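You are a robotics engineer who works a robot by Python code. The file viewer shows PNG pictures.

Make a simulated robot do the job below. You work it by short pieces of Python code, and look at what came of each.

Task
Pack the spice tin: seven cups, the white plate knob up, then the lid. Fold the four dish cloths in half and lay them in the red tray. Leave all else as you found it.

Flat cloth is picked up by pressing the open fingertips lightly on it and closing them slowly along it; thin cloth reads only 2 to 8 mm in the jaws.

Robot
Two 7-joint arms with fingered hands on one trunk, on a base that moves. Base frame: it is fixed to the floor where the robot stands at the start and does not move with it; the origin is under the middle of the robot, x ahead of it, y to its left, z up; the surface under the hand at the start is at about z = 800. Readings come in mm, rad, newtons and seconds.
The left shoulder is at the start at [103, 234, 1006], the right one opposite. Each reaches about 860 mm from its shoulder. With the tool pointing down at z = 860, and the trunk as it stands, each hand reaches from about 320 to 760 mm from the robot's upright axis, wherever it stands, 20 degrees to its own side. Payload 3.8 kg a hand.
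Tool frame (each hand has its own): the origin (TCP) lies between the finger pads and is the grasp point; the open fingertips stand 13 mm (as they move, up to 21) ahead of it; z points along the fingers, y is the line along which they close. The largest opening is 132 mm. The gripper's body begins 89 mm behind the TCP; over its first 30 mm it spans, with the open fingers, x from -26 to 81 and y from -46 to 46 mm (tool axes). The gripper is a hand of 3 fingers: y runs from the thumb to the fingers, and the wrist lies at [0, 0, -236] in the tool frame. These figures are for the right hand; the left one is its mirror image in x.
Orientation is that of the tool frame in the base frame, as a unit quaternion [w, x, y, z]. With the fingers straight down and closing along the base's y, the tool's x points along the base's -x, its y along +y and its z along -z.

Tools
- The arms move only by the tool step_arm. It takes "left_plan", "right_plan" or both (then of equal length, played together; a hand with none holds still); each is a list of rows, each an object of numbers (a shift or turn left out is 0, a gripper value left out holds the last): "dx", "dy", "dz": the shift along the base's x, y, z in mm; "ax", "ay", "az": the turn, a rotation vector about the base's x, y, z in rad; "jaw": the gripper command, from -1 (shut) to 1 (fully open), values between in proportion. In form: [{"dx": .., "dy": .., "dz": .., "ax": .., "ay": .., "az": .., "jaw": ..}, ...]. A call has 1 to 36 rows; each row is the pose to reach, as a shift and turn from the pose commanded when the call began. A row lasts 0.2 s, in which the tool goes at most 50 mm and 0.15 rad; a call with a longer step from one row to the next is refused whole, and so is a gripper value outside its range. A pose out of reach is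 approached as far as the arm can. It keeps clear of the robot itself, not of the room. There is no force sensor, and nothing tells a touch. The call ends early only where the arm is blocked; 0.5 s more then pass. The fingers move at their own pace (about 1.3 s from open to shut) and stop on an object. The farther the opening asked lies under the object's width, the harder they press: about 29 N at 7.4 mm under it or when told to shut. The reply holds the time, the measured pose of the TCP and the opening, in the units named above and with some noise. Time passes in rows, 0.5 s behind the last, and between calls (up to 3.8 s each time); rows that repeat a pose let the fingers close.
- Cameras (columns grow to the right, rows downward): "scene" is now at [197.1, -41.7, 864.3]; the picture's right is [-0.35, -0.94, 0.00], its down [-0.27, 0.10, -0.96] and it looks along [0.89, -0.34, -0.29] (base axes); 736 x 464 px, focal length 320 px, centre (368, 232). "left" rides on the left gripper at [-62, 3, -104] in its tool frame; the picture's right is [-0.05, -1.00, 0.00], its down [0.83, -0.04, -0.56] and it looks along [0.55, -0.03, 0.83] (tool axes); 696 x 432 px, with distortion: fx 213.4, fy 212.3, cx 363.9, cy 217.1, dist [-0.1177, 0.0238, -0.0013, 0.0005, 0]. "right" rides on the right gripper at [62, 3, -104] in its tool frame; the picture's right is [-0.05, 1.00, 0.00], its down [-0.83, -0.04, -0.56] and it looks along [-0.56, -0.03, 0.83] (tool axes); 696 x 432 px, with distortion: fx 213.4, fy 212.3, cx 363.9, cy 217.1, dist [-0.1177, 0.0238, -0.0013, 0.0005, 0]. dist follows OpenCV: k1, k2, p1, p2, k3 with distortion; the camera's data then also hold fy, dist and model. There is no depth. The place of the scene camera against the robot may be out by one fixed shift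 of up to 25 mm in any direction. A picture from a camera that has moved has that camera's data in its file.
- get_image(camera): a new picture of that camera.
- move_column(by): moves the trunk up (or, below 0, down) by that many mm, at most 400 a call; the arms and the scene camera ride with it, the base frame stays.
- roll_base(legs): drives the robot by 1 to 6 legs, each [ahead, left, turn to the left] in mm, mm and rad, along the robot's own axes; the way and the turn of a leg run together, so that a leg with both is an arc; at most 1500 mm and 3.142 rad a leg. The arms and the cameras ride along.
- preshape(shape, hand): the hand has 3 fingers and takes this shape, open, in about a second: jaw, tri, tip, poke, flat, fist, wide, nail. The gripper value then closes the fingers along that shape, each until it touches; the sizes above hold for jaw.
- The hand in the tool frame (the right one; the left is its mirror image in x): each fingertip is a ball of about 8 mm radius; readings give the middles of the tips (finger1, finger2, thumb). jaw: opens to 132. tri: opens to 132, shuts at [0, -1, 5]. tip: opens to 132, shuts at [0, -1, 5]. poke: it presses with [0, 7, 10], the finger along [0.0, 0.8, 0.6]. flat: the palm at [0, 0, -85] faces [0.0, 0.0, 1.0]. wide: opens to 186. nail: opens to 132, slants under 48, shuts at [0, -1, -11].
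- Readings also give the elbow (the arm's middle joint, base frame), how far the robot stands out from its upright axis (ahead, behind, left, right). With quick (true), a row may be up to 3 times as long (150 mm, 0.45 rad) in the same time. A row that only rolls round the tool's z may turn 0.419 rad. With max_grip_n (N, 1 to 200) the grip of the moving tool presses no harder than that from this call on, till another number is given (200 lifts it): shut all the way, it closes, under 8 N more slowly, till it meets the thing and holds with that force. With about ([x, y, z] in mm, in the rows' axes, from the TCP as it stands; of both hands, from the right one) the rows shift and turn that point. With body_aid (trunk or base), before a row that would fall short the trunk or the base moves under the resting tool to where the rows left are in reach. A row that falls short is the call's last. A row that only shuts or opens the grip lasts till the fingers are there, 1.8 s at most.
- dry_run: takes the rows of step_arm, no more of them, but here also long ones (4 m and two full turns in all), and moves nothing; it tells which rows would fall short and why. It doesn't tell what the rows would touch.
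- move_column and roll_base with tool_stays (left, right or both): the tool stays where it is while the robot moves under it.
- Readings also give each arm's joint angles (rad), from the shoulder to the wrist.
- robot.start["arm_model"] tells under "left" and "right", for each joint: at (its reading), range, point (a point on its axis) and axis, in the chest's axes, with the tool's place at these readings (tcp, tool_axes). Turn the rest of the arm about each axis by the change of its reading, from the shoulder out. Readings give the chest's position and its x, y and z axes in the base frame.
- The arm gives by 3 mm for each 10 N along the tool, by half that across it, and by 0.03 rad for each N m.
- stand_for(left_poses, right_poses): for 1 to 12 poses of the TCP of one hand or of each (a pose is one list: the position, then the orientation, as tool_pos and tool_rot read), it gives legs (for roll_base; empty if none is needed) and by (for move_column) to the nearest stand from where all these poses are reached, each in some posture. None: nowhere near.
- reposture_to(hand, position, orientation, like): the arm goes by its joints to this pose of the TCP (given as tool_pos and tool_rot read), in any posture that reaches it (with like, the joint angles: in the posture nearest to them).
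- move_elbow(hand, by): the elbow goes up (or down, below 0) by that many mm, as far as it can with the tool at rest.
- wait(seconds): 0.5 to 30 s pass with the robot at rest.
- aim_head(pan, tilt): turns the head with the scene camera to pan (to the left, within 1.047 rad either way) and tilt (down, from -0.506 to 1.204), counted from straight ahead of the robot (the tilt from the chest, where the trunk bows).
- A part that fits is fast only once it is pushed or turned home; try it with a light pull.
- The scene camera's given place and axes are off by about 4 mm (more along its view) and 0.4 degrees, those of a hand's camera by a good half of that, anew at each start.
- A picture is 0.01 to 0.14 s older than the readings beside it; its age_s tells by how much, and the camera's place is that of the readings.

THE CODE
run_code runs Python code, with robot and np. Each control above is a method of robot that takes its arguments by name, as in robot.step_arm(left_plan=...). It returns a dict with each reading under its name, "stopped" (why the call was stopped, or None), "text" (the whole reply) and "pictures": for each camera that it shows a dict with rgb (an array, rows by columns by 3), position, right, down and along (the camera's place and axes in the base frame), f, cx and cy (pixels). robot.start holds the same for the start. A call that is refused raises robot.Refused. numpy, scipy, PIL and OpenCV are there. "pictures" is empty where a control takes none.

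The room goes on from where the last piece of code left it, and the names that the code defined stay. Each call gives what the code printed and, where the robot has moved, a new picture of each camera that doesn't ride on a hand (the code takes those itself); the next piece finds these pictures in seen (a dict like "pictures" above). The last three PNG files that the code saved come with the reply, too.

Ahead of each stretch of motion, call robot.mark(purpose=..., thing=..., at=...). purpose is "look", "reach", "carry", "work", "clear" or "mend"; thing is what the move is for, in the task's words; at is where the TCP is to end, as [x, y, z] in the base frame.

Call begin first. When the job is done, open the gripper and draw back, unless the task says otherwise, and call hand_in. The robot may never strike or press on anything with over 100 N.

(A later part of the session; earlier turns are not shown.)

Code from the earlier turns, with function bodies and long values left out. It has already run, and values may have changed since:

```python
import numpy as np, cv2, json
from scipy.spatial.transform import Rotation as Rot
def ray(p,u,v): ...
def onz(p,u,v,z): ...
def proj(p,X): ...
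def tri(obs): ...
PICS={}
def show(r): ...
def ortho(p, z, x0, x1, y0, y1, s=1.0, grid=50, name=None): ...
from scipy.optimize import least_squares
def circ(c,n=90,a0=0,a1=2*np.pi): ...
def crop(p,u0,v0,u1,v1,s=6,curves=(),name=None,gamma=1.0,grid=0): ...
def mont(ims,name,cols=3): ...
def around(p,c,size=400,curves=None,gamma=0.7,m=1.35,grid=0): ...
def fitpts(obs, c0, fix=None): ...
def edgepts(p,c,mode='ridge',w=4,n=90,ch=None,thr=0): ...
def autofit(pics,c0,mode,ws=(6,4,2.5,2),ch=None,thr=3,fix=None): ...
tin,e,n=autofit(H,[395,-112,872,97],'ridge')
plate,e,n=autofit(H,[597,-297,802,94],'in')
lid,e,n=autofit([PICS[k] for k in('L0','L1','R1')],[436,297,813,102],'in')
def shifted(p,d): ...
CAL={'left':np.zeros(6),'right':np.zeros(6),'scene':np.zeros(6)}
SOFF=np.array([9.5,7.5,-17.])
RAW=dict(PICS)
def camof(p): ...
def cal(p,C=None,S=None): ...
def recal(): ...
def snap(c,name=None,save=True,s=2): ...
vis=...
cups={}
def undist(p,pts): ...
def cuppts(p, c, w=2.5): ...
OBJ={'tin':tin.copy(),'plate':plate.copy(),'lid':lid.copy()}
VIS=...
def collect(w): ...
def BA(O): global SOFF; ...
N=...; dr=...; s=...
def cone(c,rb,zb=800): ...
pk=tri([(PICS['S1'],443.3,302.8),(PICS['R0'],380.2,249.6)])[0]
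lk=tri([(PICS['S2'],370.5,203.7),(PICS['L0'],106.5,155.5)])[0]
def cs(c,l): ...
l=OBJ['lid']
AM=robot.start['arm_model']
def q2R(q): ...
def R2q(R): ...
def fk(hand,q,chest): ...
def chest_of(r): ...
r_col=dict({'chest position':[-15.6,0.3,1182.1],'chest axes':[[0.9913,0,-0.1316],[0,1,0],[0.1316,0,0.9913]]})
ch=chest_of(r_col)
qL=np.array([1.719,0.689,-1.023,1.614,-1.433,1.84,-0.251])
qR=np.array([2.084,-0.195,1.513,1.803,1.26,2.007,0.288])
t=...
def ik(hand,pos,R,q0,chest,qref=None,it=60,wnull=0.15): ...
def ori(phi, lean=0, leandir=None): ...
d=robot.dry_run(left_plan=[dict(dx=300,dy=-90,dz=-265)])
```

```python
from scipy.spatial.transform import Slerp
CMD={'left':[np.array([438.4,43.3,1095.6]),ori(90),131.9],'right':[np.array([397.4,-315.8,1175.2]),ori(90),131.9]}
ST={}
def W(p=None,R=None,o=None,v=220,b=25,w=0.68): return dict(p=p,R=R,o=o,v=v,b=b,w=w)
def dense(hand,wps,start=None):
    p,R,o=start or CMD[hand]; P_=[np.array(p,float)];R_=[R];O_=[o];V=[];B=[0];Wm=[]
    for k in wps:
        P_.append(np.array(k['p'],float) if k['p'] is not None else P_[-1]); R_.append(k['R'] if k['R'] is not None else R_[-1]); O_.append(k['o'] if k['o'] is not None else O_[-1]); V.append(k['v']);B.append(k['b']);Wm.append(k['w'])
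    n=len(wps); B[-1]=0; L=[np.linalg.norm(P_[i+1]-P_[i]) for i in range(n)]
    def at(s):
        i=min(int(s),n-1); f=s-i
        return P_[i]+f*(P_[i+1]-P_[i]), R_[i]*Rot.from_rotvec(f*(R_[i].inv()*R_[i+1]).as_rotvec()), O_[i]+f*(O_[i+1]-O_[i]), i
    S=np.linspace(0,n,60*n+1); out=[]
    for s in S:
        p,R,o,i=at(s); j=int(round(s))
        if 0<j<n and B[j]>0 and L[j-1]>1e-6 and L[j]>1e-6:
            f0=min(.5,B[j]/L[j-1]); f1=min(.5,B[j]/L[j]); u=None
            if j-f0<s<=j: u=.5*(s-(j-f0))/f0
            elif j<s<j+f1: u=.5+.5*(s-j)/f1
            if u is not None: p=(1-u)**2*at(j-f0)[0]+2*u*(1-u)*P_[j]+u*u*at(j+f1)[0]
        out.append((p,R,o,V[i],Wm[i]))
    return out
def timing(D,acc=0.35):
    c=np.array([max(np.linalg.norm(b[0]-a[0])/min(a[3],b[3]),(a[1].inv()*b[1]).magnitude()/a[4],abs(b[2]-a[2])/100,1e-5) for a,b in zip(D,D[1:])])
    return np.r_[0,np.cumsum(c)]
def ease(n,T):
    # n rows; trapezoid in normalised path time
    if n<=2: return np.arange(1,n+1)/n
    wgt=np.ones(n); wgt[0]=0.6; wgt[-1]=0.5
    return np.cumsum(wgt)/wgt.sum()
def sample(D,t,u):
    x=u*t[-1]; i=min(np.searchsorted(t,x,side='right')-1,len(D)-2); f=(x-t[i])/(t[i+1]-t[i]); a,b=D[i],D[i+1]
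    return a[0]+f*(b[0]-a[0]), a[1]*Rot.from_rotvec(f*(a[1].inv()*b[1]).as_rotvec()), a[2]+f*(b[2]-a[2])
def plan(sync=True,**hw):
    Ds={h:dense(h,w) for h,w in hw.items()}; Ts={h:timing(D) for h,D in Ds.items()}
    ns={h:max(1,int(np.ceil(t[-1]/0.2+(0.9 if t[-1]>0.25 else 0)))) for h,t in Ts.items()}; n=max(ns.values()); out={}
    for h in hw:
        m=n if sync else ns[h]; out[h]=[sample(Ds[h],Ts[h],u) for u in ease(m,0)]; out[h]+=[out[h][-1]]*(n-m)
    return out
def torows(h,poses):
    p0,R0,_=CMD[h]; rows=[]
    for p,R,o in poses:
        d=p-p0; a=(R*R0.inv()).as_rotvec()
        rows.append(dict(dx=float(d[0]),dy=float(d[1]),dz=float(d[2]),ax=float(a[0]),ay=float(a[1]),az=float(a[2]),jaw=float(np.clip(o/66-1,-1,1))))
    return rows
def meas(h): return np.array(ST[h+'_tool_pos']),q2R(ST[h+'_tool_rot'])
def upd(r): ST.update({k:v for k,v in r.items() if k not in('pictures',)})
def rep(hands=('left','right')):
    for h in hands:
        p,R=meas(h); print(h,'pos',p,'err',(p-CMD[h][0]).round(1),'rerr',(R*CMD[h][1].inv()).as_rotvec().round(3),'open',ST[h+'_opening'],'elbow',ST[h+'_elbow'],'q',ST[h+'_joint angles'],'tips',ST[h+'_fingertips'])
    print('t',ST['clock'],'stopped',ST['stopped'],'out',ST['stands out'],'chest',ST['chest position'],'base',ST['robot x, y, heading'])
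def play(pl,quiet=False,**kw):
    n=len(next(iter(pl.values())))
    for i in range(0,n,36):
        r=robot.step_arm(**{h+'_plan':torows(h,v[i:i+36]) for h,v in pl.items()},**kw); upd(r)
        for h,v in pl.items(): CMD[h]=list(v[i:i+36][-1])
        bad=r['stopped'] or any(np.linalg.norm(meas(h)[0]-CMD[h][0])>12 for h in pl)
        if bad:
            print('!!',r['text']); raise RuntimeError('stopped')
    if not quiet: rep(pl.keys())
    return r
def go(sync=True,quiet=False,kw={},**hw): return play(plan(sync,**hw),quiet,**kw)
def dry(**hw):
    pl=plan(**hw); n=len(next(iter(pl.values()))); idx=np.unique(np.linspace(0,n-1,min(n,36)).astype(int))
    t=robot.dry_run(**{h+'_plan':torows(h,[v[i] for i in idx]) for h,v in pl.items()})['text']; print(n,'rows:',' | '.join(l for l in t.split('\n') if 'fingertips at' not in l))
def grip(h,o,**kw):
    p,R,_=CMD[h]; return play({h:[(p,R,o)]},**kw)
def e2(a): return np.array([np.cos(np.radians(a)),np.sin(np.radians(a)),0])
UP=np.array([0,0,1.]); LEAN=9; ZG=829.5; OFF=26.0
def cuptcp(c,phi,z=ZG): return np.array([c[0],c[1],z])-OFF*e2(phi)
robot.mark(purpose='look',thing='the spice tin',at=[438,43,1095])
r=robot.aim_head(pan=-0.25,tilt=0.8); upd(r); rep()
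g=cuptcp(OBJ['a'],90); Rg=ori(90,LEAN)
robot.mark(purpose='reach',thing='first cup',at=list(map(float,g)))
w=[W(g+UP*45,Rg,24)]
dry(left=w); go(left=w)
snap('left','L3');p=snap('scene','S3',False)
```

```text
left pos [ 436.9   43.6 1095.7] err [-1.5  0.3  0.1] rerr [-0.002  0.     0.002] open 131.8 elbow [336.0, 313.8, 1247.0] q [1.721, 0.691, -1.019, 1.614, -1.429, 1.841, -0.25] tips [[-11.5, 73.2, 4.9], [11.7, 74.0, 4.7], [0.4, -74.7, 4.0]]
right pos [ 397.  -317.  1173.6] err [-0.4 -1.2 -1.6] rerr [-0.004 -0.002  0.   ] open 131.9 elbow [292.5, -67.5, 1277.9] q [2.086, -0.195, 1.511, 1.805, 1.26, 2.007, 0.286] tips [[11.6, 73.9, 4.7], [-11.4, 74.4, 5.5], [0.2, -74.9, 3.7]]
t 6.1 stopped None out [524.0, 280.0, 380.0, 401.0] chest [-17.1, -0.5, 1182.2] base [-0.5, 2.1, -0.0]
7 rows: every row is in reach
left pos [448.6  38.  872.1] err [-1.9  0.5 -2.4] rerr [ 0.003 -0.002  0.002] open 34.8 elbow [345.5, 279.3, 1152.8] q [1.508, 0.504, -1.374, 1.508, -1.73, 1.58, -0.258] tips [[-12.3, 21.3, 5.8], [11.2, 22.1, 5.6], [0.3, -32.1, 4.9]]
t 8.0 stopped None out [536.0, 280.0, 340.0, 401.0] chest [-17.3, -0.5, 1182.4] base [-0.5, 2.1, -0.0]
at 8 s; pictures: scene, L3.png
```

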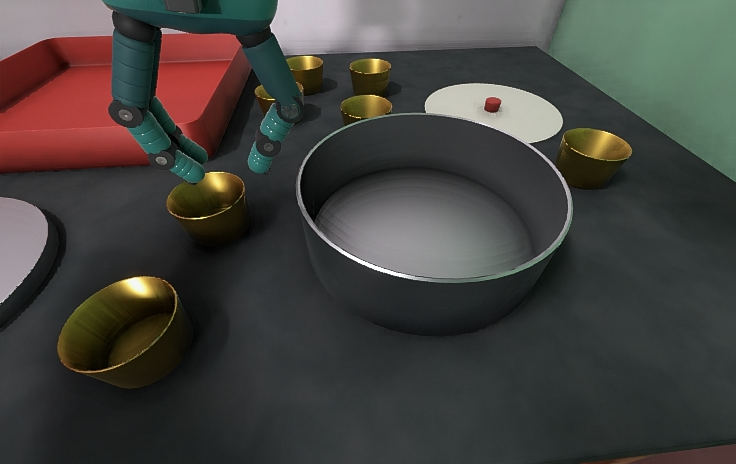

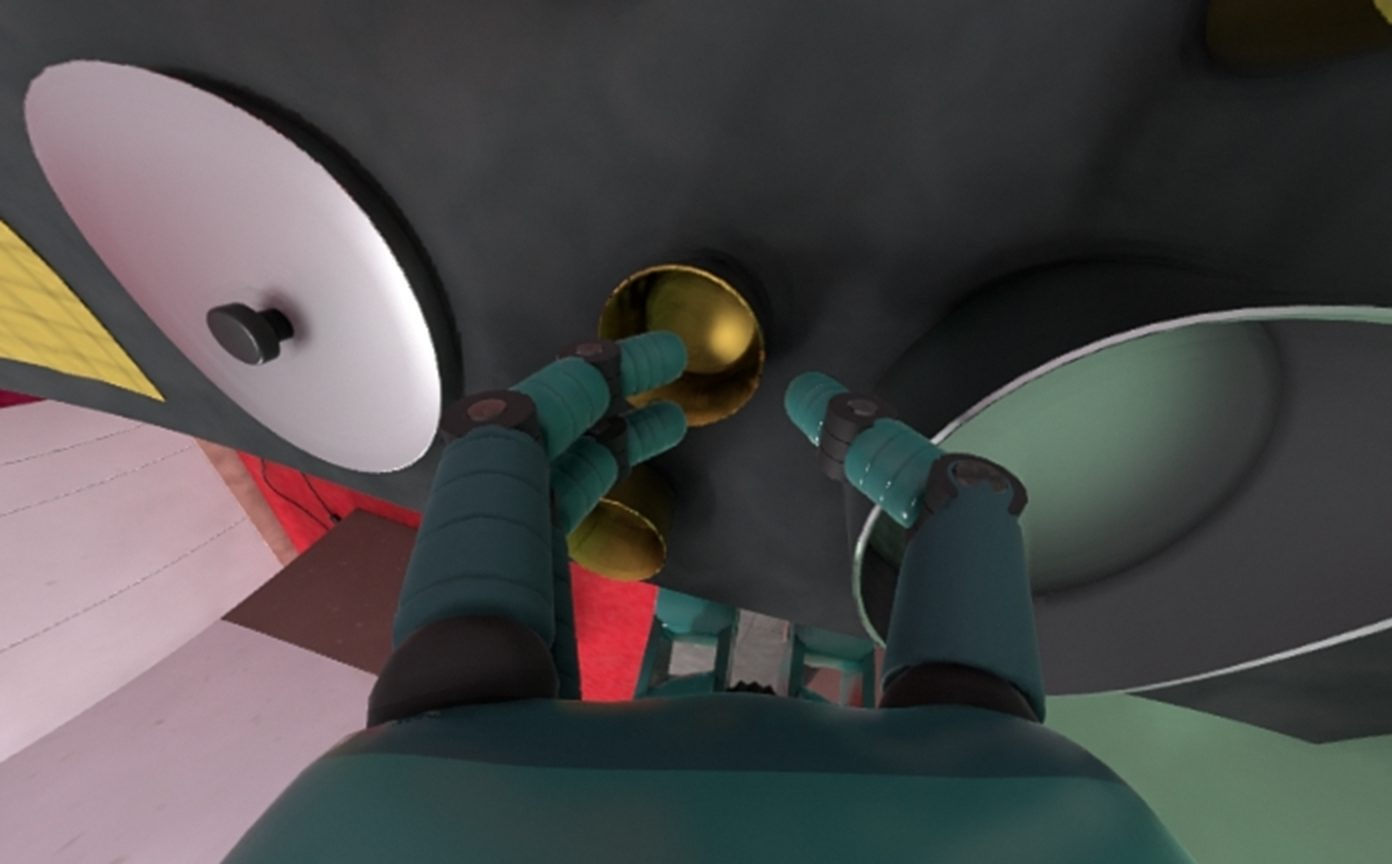

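```python
snap('left','L3',False);snap('scene','S3',False)
p,R=meas('left')
tips=np.array([[-12,20,5.5],[11.3,20,5.5],[0.3,-21,4.5]])
T=R.apply(tips)+p
def tool_curve(h,pts):
    p,R=meas(h); return R.apply(np.array(pts,float))+p
gridpts=[[12,y,z] for y in range(0,81,10) for z in range(-90,21,10)]
I1=crop(PICS['S3'],90,0,330,260,5,[T,tool_curve('left',gridpts),circ(OBJ['a'])],grid=20)
I2=crop(PICS['L3'],190,120,530,380,4,[T,circ(OBJ['tin']),circ(OBJ['a'])],grid=20)
I1.save('a.png');I2.save('b.png')
print(autofit([PICS['S3']],OBJ['tin'],'ridge',ws=(3,2),fix={2:862.5}),autofit([PICS['L3']],OBJ['tin'],'ridge',ws=(3,2),fix={2:862.5}))
```

```text
(array([ 395.1525, -110.6624,  862.5   ,   98.5325]), np.float64(0.29277863614883554), [76]) (array([ 397.2326, -109.437 ,  862.5   ,   98.4834]), np.float64(0.3325864095657001), [47])
at 8 s; pictures: a.png, b.png
```

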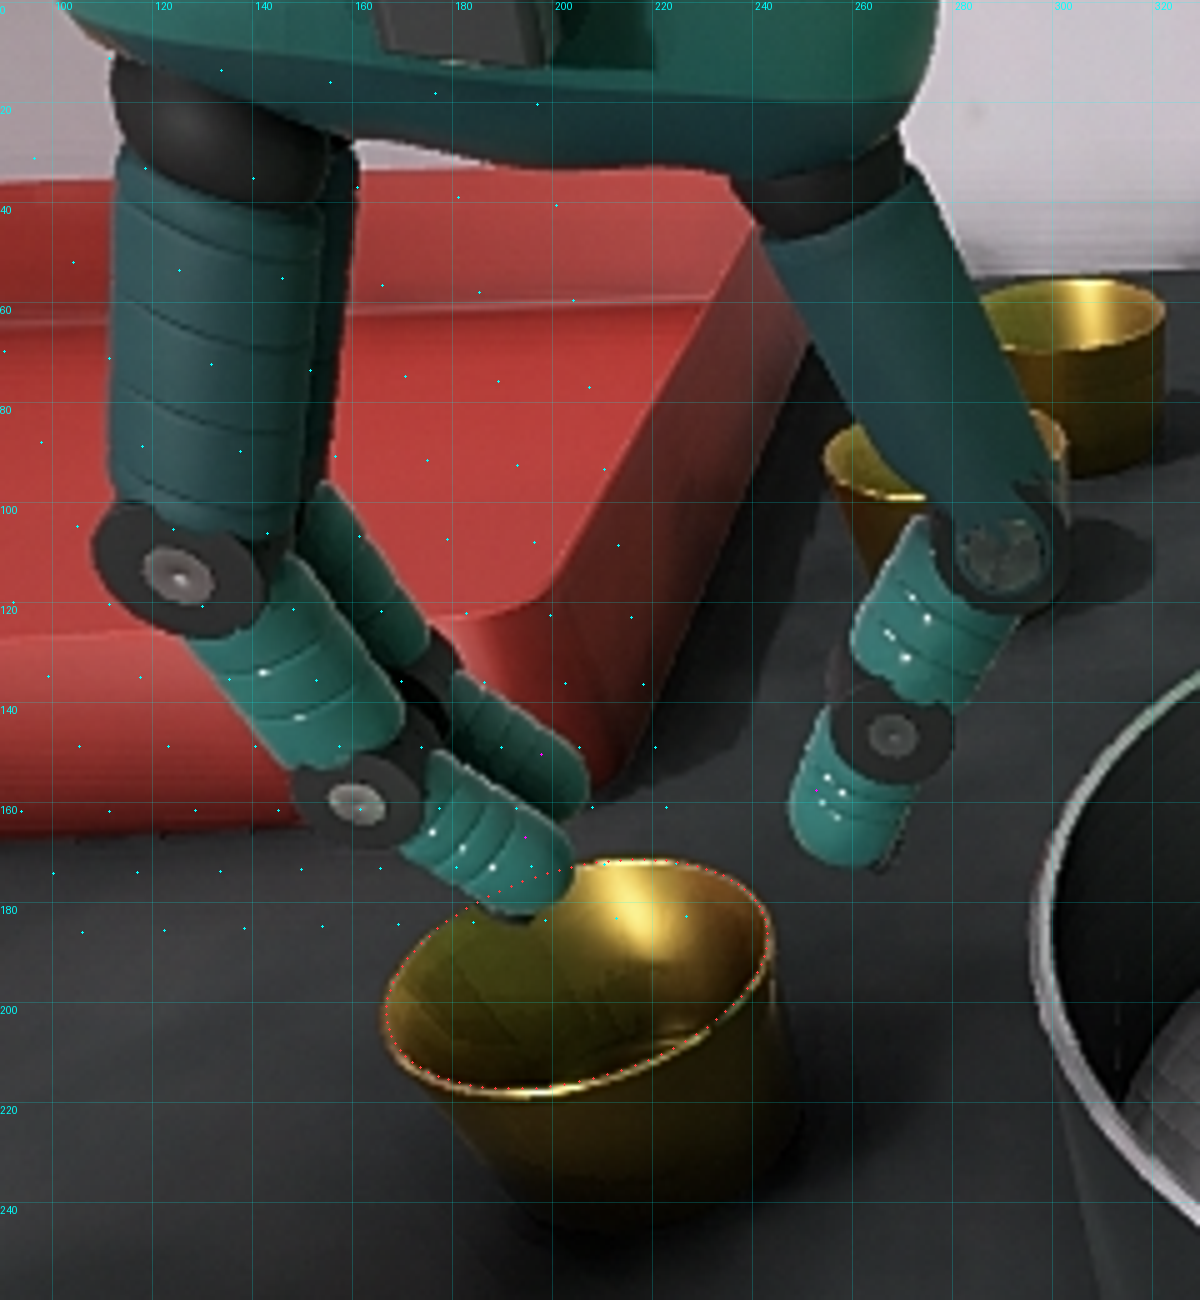

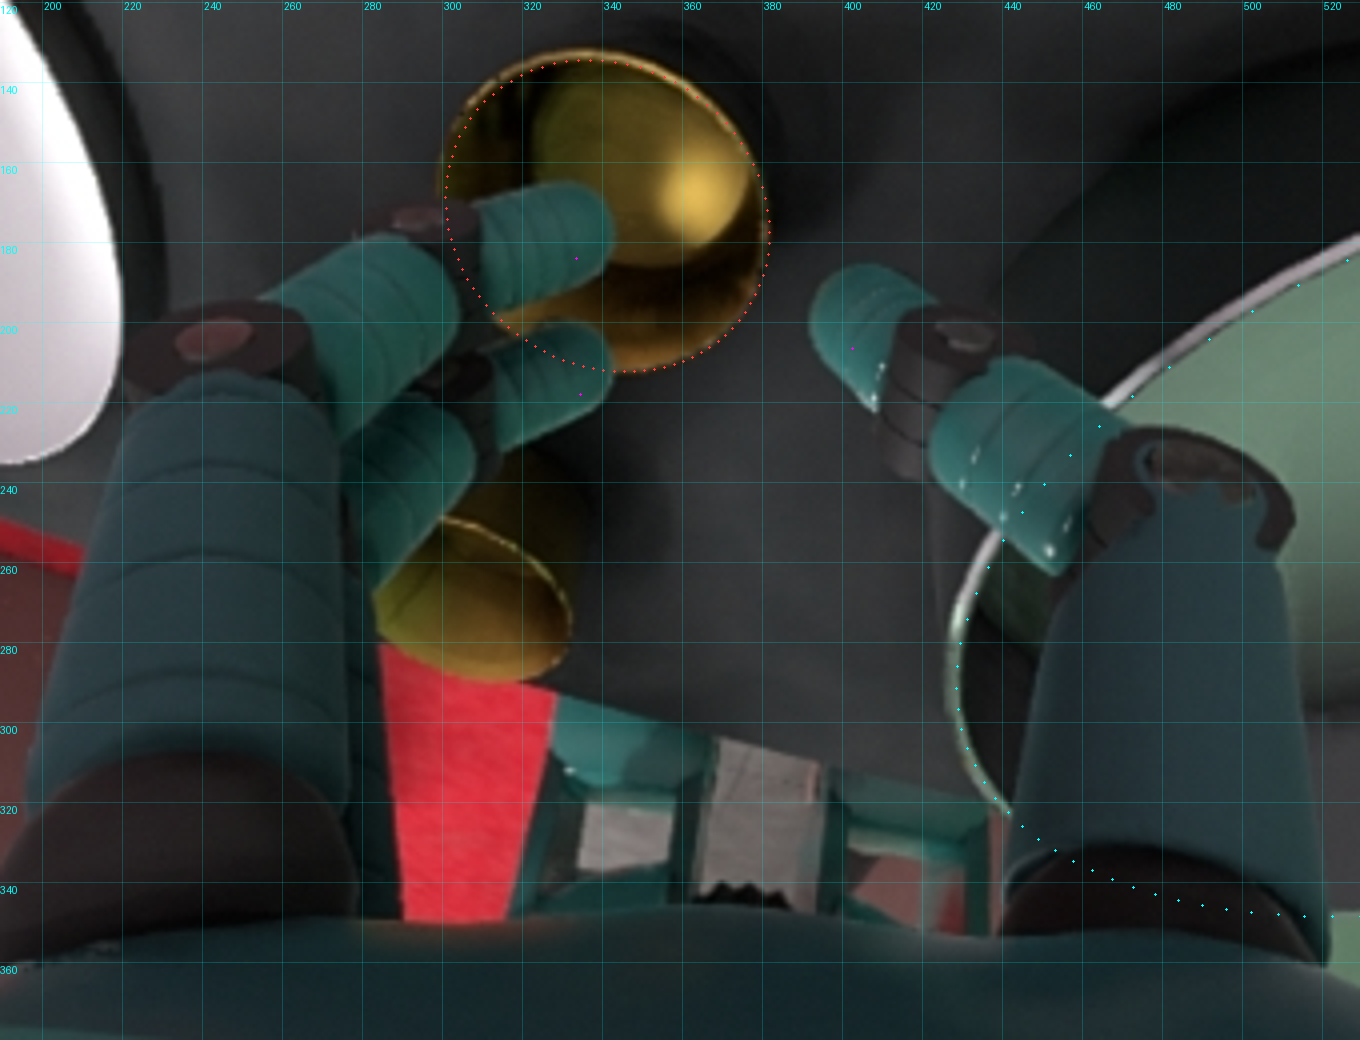

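```python
def trim(h,gain=0.6,axes=(1,1,1)):
    p,R=meas(h); CMD[h][0]=CMD[h][0]+gain*(p-CMD[h][0])*np.array(axes)
def mark(pu,th,at): robot.mark(purpose=pu,thing=th,at=[round(float(a),1) for a in at])
trim('left')
LEAN=13; ZG=830.5; OFF=27.3
def cuptcp(c,phi,z=None): return np.array([c[0],c[1],ZG if z is None else z])-OFF*e2(phi)
g=cuptcp(OBJ['a'],90); Rg=ori(90,LEAN)
mark('reach','first cup',g)
go(left=[W(g+UP*20,Rg,22,v=100),W(g,v=80)])
grip('left',0,max_grip_n=12)
snap('left','L4',False);snap('scene','S4',False)
crop(PICS['S4'],90,40,330,280,4,[circ(OBJ['a'])],name='a');crop(PICS['L4'],230,110,500,330,4,[circ(OBJ['a'])],name='b');
```

```text
left pos [451.3  34.3 829.8] err [ 0.8 -1.9 -0.7] rerr [-0.004  0.002  0.004] open 22.5 elbow [342.1, 253.5, 1130.3] q [1.478, 0.414, -1.44, 1.393, -1.78, 1.564, -0.272] tips [[-12.2, 18.4, 5.2], [12.2, 19.3, 5.1], [-0.5, -20.2, 3.6]]
t 9.5 stopped None out [539.0, 280.0, 322.0, 401.0] chest [-17.1, -0.7, 1182.3] base [-0.5, 2.0, -0.0]
left pos [450.9  34.2 830.1] err [ 0.4 -2.  -0.4] rerr [-0.002  0.002  0.002] open 5.0 elbow [343.8, 252.0, 1128.7] q [1.48, 0.412, -1.44, 1.393, -1.78, 1.566, -0.272] tips [[-12.7, 9.5, 4.4], [11.6, 9.6, 5.0], [-0.1, -9.7, 4.8]]
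t 11.0 stopped None out [538.0, 280.0, 322.0, 401.0] chest [-17.3, -0.5, 1182.3] base [-0.5, 2.1, -0.0]
at 11 s; pictures: scene, a.png, b.png
```

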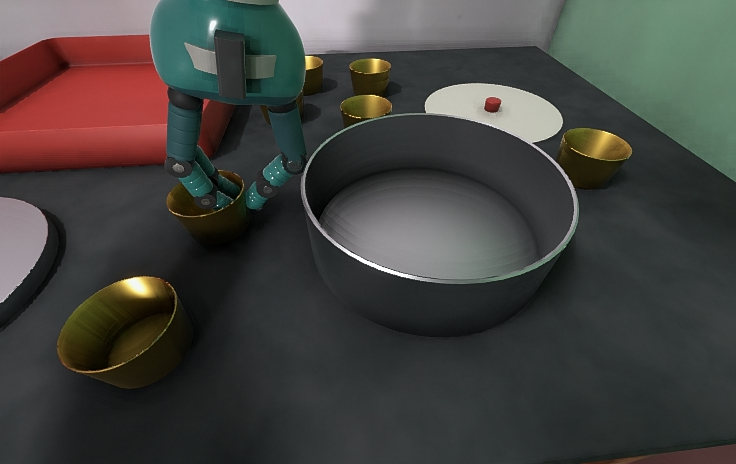

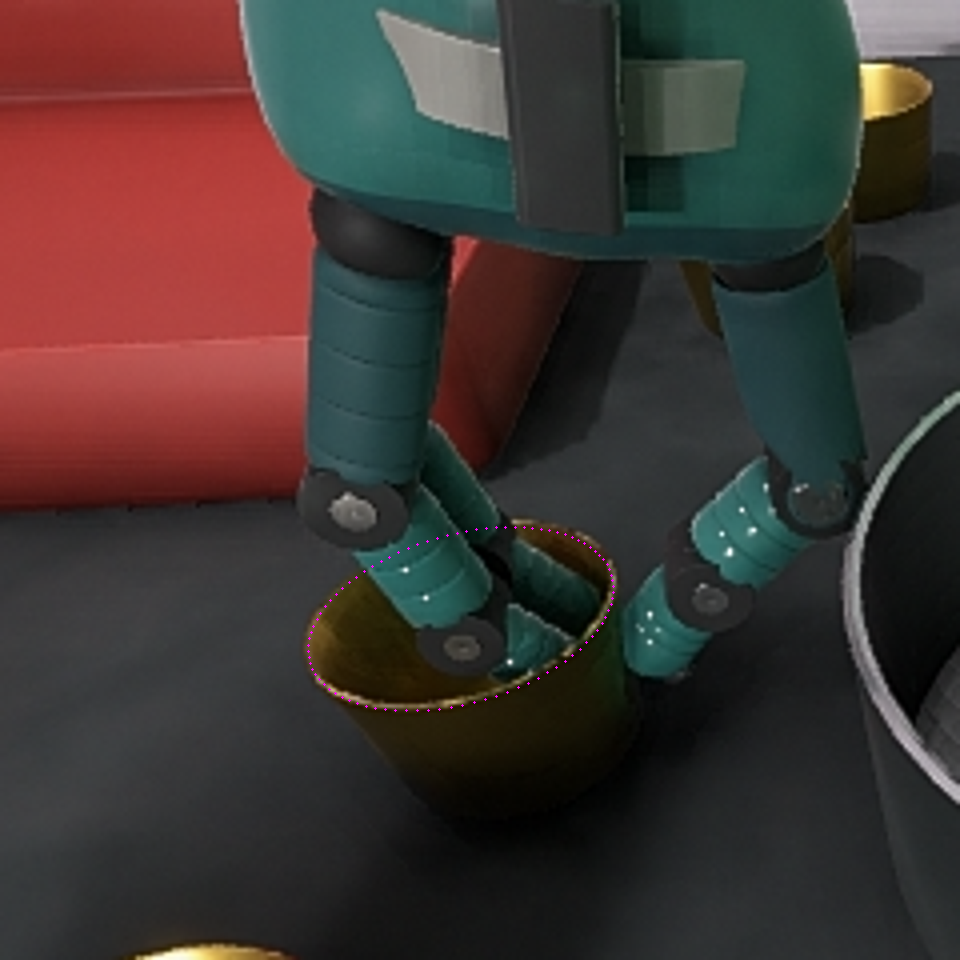

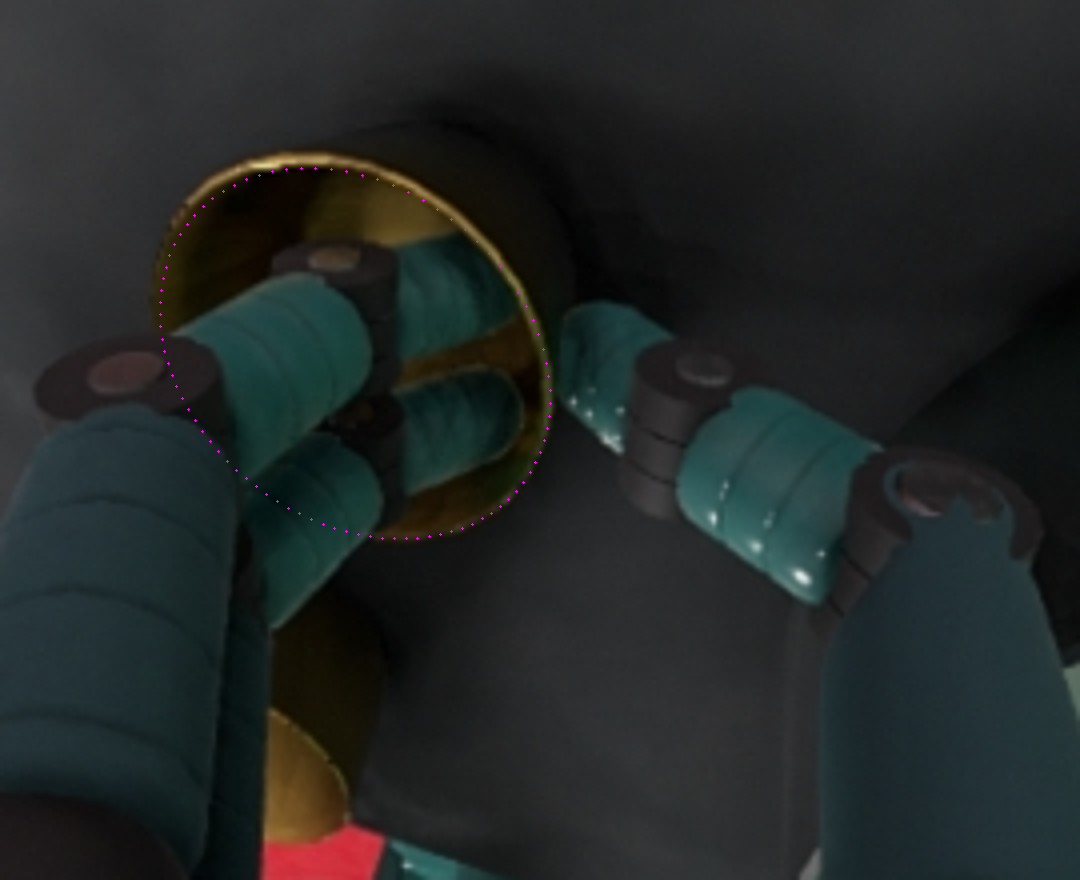

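```python
def fittin(names,z=862.5,ws=(8,5,3,2)):
    c,e,n=autofit([PICS[k] for k in names],OBJ['tin'],'ridge',ws=ws,fix={2:z},thr=10); print('tin',names,c.round(1),round(e,2),n); return c
c=fittin(['S4']); OBJ['tin'][:2]=c[:2]+[1,0.3]
def spot(al,rho=64.5): return np.r_[OBJ['tin'][:2],0]+rho*e2(al)
tgt=cuptcp(spot(90),90,ZG+3)
mark('carry','first cup',tgt)
p0=CMD['left'][0].copy()
over=cuptcp(spot(90,57),90,ZG+82)
go(left=[W(p0+[0,6,40],v=120,b=15),W(p0+[0,2,88],v=180,b=25),W(over,v=180)])
snap('left','L5',False);snap('scene','S5',False)
def held(h,off=OFF,lean=LEAN,dz=836.3-ZG):
    # predicted rim circle of the held cup
    p,R=meas(h); y=R.apply([0,1,0]); phi=np.degrees(np.arctan2(y[1],y[0])); c=p+off*e2(phi)+UP*dz; return np.r_[c,30.2]
hc=held('left')
crop(PICS['S5'],240,0,600,300,4,[circ(hc),circ(OBJ['tin']),circ([hc[0],hc[1],hc[2]-37.5,26])],name='a');crop(PICS['L5'],200,80,560,360,4,[circ(hc),circ(OBJ['tin'])],name='b');
```

```text
tin ['S4'] [ 393.4 -114.1  862.5   98.5] 0.3 [70]
left pos [392.3 -84.3 915.1] err [-2.1 -0.2  2.6] rerr [-0.001 -0.     0.002] open 4.2 elbow [339.7, 153.6, 1176.3] q [1.676, 0.161, -1.353, 1.318, -1.641, 1.709, -0.082] tips [[-12.7, 9.5, 4.4], [11.6, 9.6, 5.0], [-0.1, -9.7, 4.8]]
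t 13.1 stopped None out [480.0, 280.0, 312.0, 401.0] chest [-17.3, -0.4, 1182.3] base [-0.5, 2.1, -0.0]
at 13 s; pictures: scene, a.png, b.png
```

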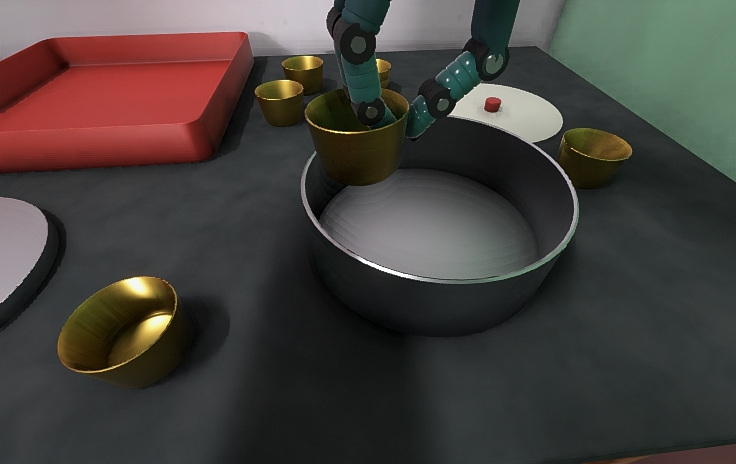

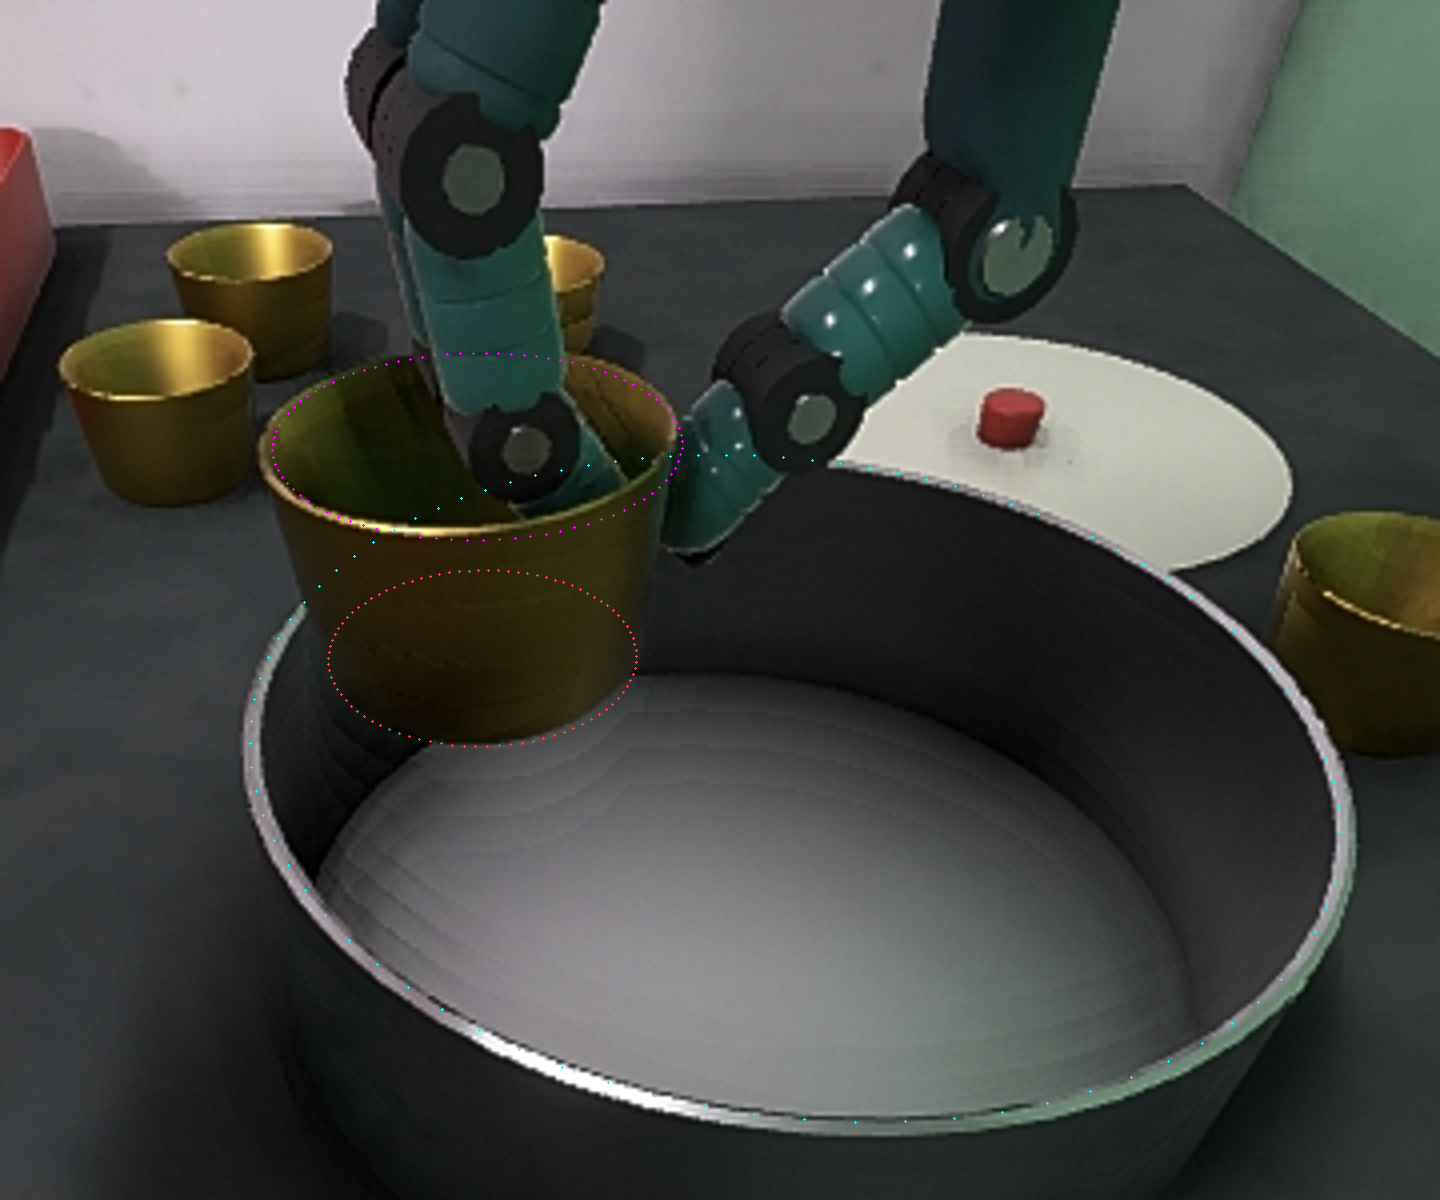

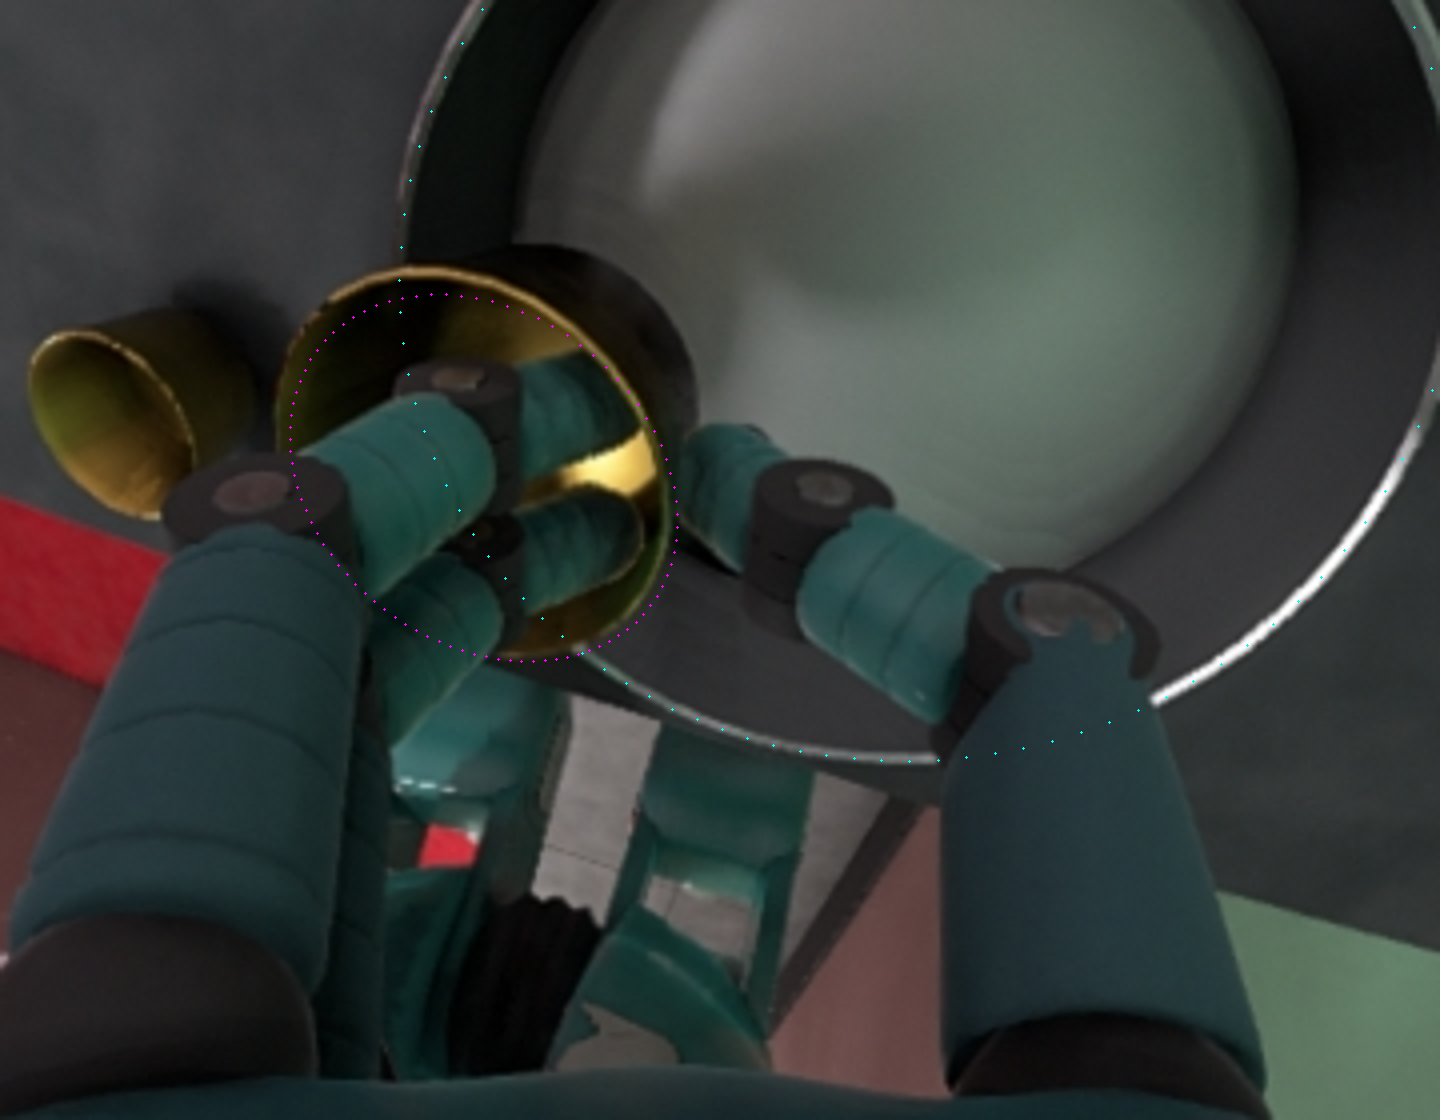

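```python
def goldpts(p,c,w):
    pts=edgepts(p,c,'ridge',w,ch=[.7,.5,-.2],thr=8,n=72)
    if len(pts)==0: return pts
    px=p['rgb'][np.round(pts[:,1]).astype(int),np.round(pts[:,0]).astype(int)].astype(int)
    return pts[(px[:,0]>px[:,2]+15)&(px[:,0]>px[:,1]-3)]
def fitcup(names,c0,fix={3:30.3},ws=(6,4,2.5,2),v=True):
    c=np.array(c0,float)
    for w in ws:
        obs=[(PICS[k],goldpts(PICS[k],c,w)) for k in names]; obs=[o for o in obs if len(o[1])>3]
        c,e=fitpts(obs,c,fix)
    if v: print('cup',names,c.round(1),'d',(c-c0).round(1),round(e,2),[len(o[1]) for o in obs])
    return c
c=fitcup(['L5','S5'],hc); fitcup(['S5'],c); fitcup(['L5'],c); fitcup(['L5','S5'],c,fix=None)
fittin(['S5']);fittin(['L5']);fittin(['S5','L5'])
```

```text
cup ['L5', 'S5'] [394.7 -55.1 921.2  30.3] d [2.4 1.9 0.3 0.1] 0.42 [24, 31]
cup ['S5'] [390.8 -54.3 923.4  30.3] d [-3.8  0.9  2.2 -0. ] 0.36 [31]
cup ['L5'] [395.5 -55.8 923.5  30.3] d [ 0.9 -0.7  2.3 -0. ] 0.25 [27]
cup ['L5', 'S5'] [394.4 -54.9 921.6  30.9] d [-0.3  0.2  0.5  0.6] 0.3 [27, 31]
tin ['S5'] [ 393.5 -113.9  862.5   98.5] 0.52 [53]
tin ['L5'] [ 395.8 -113.4  862.5   98.7] 0.21 [58]
tin ['S5', 'L5'] [ 395.3 -113.5  862.5   99.1] 0.58 [46, 57]
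at 13 s; pictures: none, as the robot has not moved
```

```python
OBJ['tin'][:2]=[394.6,-113.6]
def setdown(h,cnow,al,rho=65.0,zrim=839.3,rin=60):
    p0=CMD[h][0].copy(); cn=np.array(cnow[:3])
    def tp(r,z): s=spot(al,r); return p0+np.array([s[0],s[1],z])-cn
    end=tp(rho,zrim)
    go(**{h:[W(tp(rin,zrim+24),v=130,b=10),W(tp(rho,zrim+7),v=70,b=4),W(end,v=40)]})
setdown('left',[394.5,-55,921.5],90)
snap('left','L6',False);snap('scene','S6',False)
c=fitcup(['L6','S6'],np.r_[spot(90,65)[:2],839.3,30.3],fix={3:30.7}); t=fittin(['S6','L6'])
crop(PICS['S6'],240,20,600,300,4,[circ(c),circ(t)],name='a');crop(PICS['L6'],200,80,560,360,4,[circ(c),circ(t)],name='b');
```

```text
left pos [393.1 -79.5 832.4] err [-1.4 -1.8  2.1] rerr [-0.001  0.     0.   ] open 4.2 elbow [332.0, 151.6, 1128.5] q [1.557, 0.115, -1.459, 1.253, -1.735, 1.587, -0.108] tips [[-12.7, 9.5, 4.4], [11.6, 9.6, 5.0], [0.6, -9.8, 2.7]]
t 14.5 stopped None out [480.0, 280.0, 313.0, 401.0] chest [-17.4, -0.5, 1182.4] base [-0.5, 2.1, -0.0]
cup ['L6', 'S6'] [393.8 -49.5 840.6  30.7] d [-0.8 -0.9  1.3  0.4] 0.22 [27, 10]
tin ['S6', 'L6'] [ 393.3 -114.2  862.5   98.7] 0.66 [60, 15]
at 14 s; pictures: scene, a.png, b.png
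```

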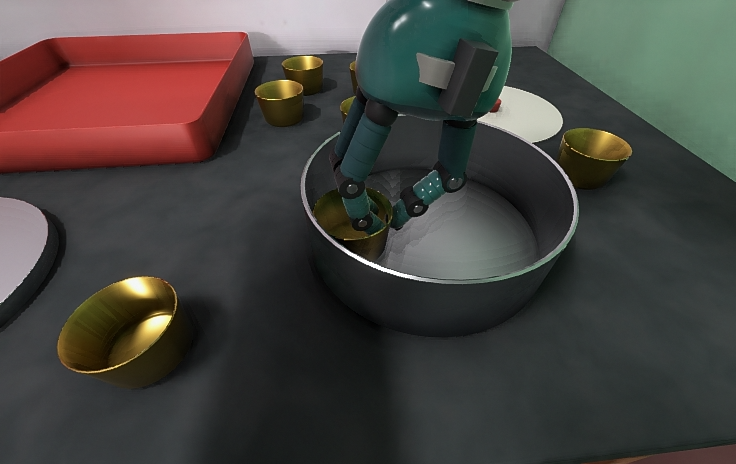

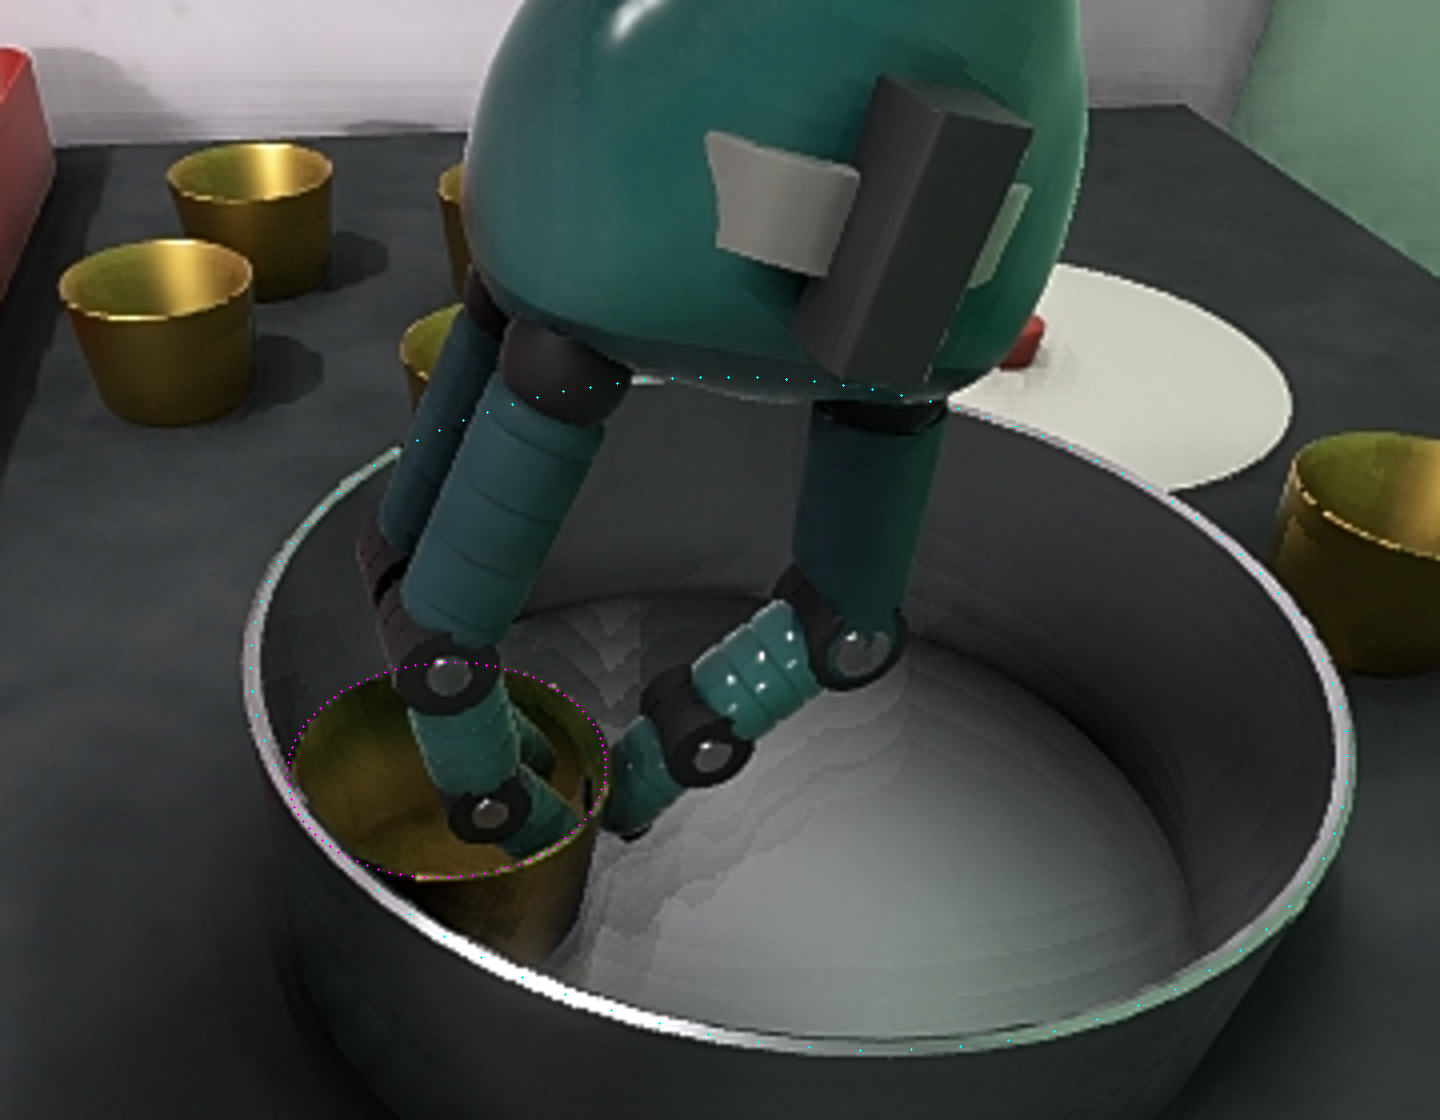

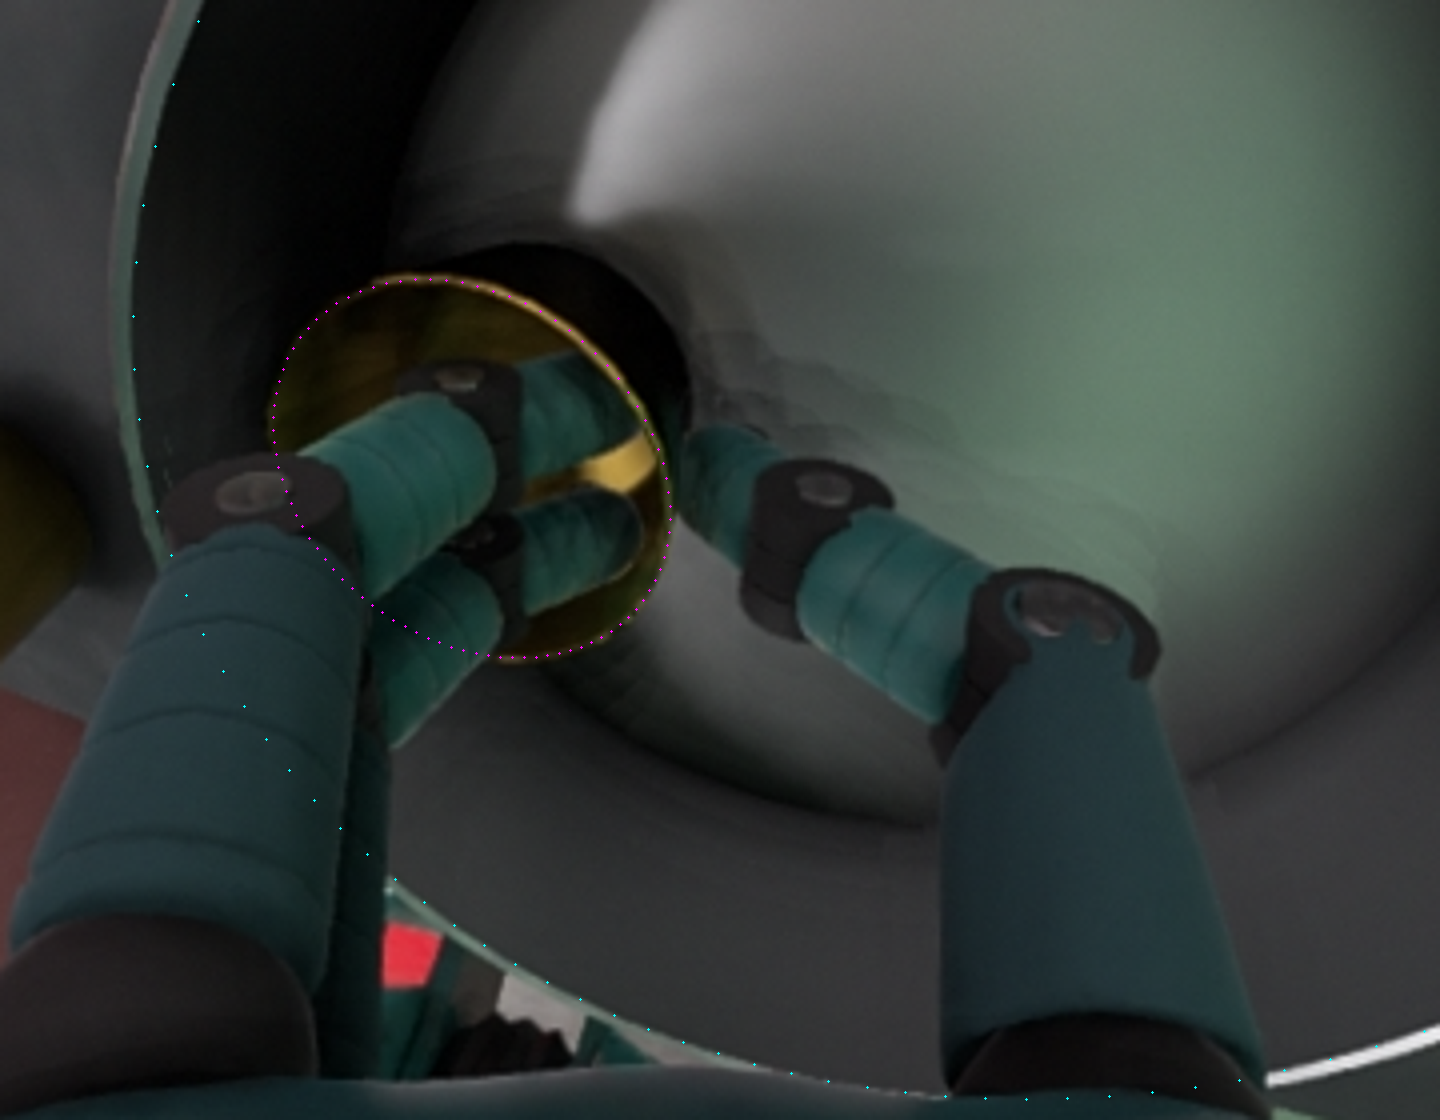

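```python
CMD['left'][0]=CMD['left'][0]+[-0.5,-1.3,0.5]
OFF=28.5
def letgo_rows(h,o=19):
    p,R,_=CMD[h]; return [W(o=o,b=0)]
def leave(h,al,z=905):
    p0=CMD[h][0]; return [W(p0+UP*22-3*e2(al),v=120,b=8),W(np.r_[(p0-8*e2(al))[:2],z],o=24,v=200,b=30)]
mark('clear','first cup',CMD['left'][0]+UP*70)
grip('left',19,quiet=True)
g=cuptcp(OBJ['b'],150); Rg=ori(150,LEAN)
mark('reach','second cup',g)
w=leave('left',90)+[W(np.r_[g[:2],895],Rg,24,v=230,b=30),W(g+UP*15,v=150,b=0),W(g,v=80)]
dry(left=w); go(left=w)
grip('left',0,max_grip_n=12)
snap('left','L7',False);snap('scene','S7',False)
t=fittin(['S7']); c=fitcup(['S7'],np.r_[spot(90,65)[:2],840,30.7],fix={2:839.5,3:30.7})
crop(PICS['L7'],200,80,560,360,3,[circ(held('left',OFF))],name='b');
```

```text
14 rows: every row is in reach
left pos [366.3  88.7 831.7] err [1.  0.6 1.2] rerr [ 0.002  0.005 -0.001] open 24.0 elbow [322.0, 341.9, 1112.0] q [1.33, 0.661, -1.344, 1.74, -1.66, 1.578, 0.817] tips [[-12.5, 19.9, 5.3], [12.0, 19.9, 5.4], [0.3, -21.5, 3.7]]
t 18.9 stopped None out [463.0, 280.0, 403.0, 401.0] chest [-17.1, -0.5, 1182.2] base [-0.5, 2.1, -0.0]
left pos [366.2  88.7 831.9] err [0.9 0.6 1.4] rerr [ 0.     0.003 -0.002] open 2.8 elbow [322.0, 341.9, 1112.0] q [1.33, 0.661, -1.344, 1.742, -1.66, 1.578, 0.817] tips [[-11.7, 7.7, 4.6], [12.0, 9.1, 5.3], [0.3, -10.0, 4.3]]
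t 20.5 stopped None out [462.0, 280.0, 403.0, 401.0] chest [-17.1, -0.5, 1182.2] base [-0.5, 2.1, -0.0]
tin ['S7'] [ 393.4 -114.   862.5   98.5] 0.27 [65]
cup ['S7'] [394.3 -50.  839.5  30.7] d [-0.3 -1.4 -0.5 -0. ] 0.38 [27]
at 21 s; pictures: scene, b.png
```

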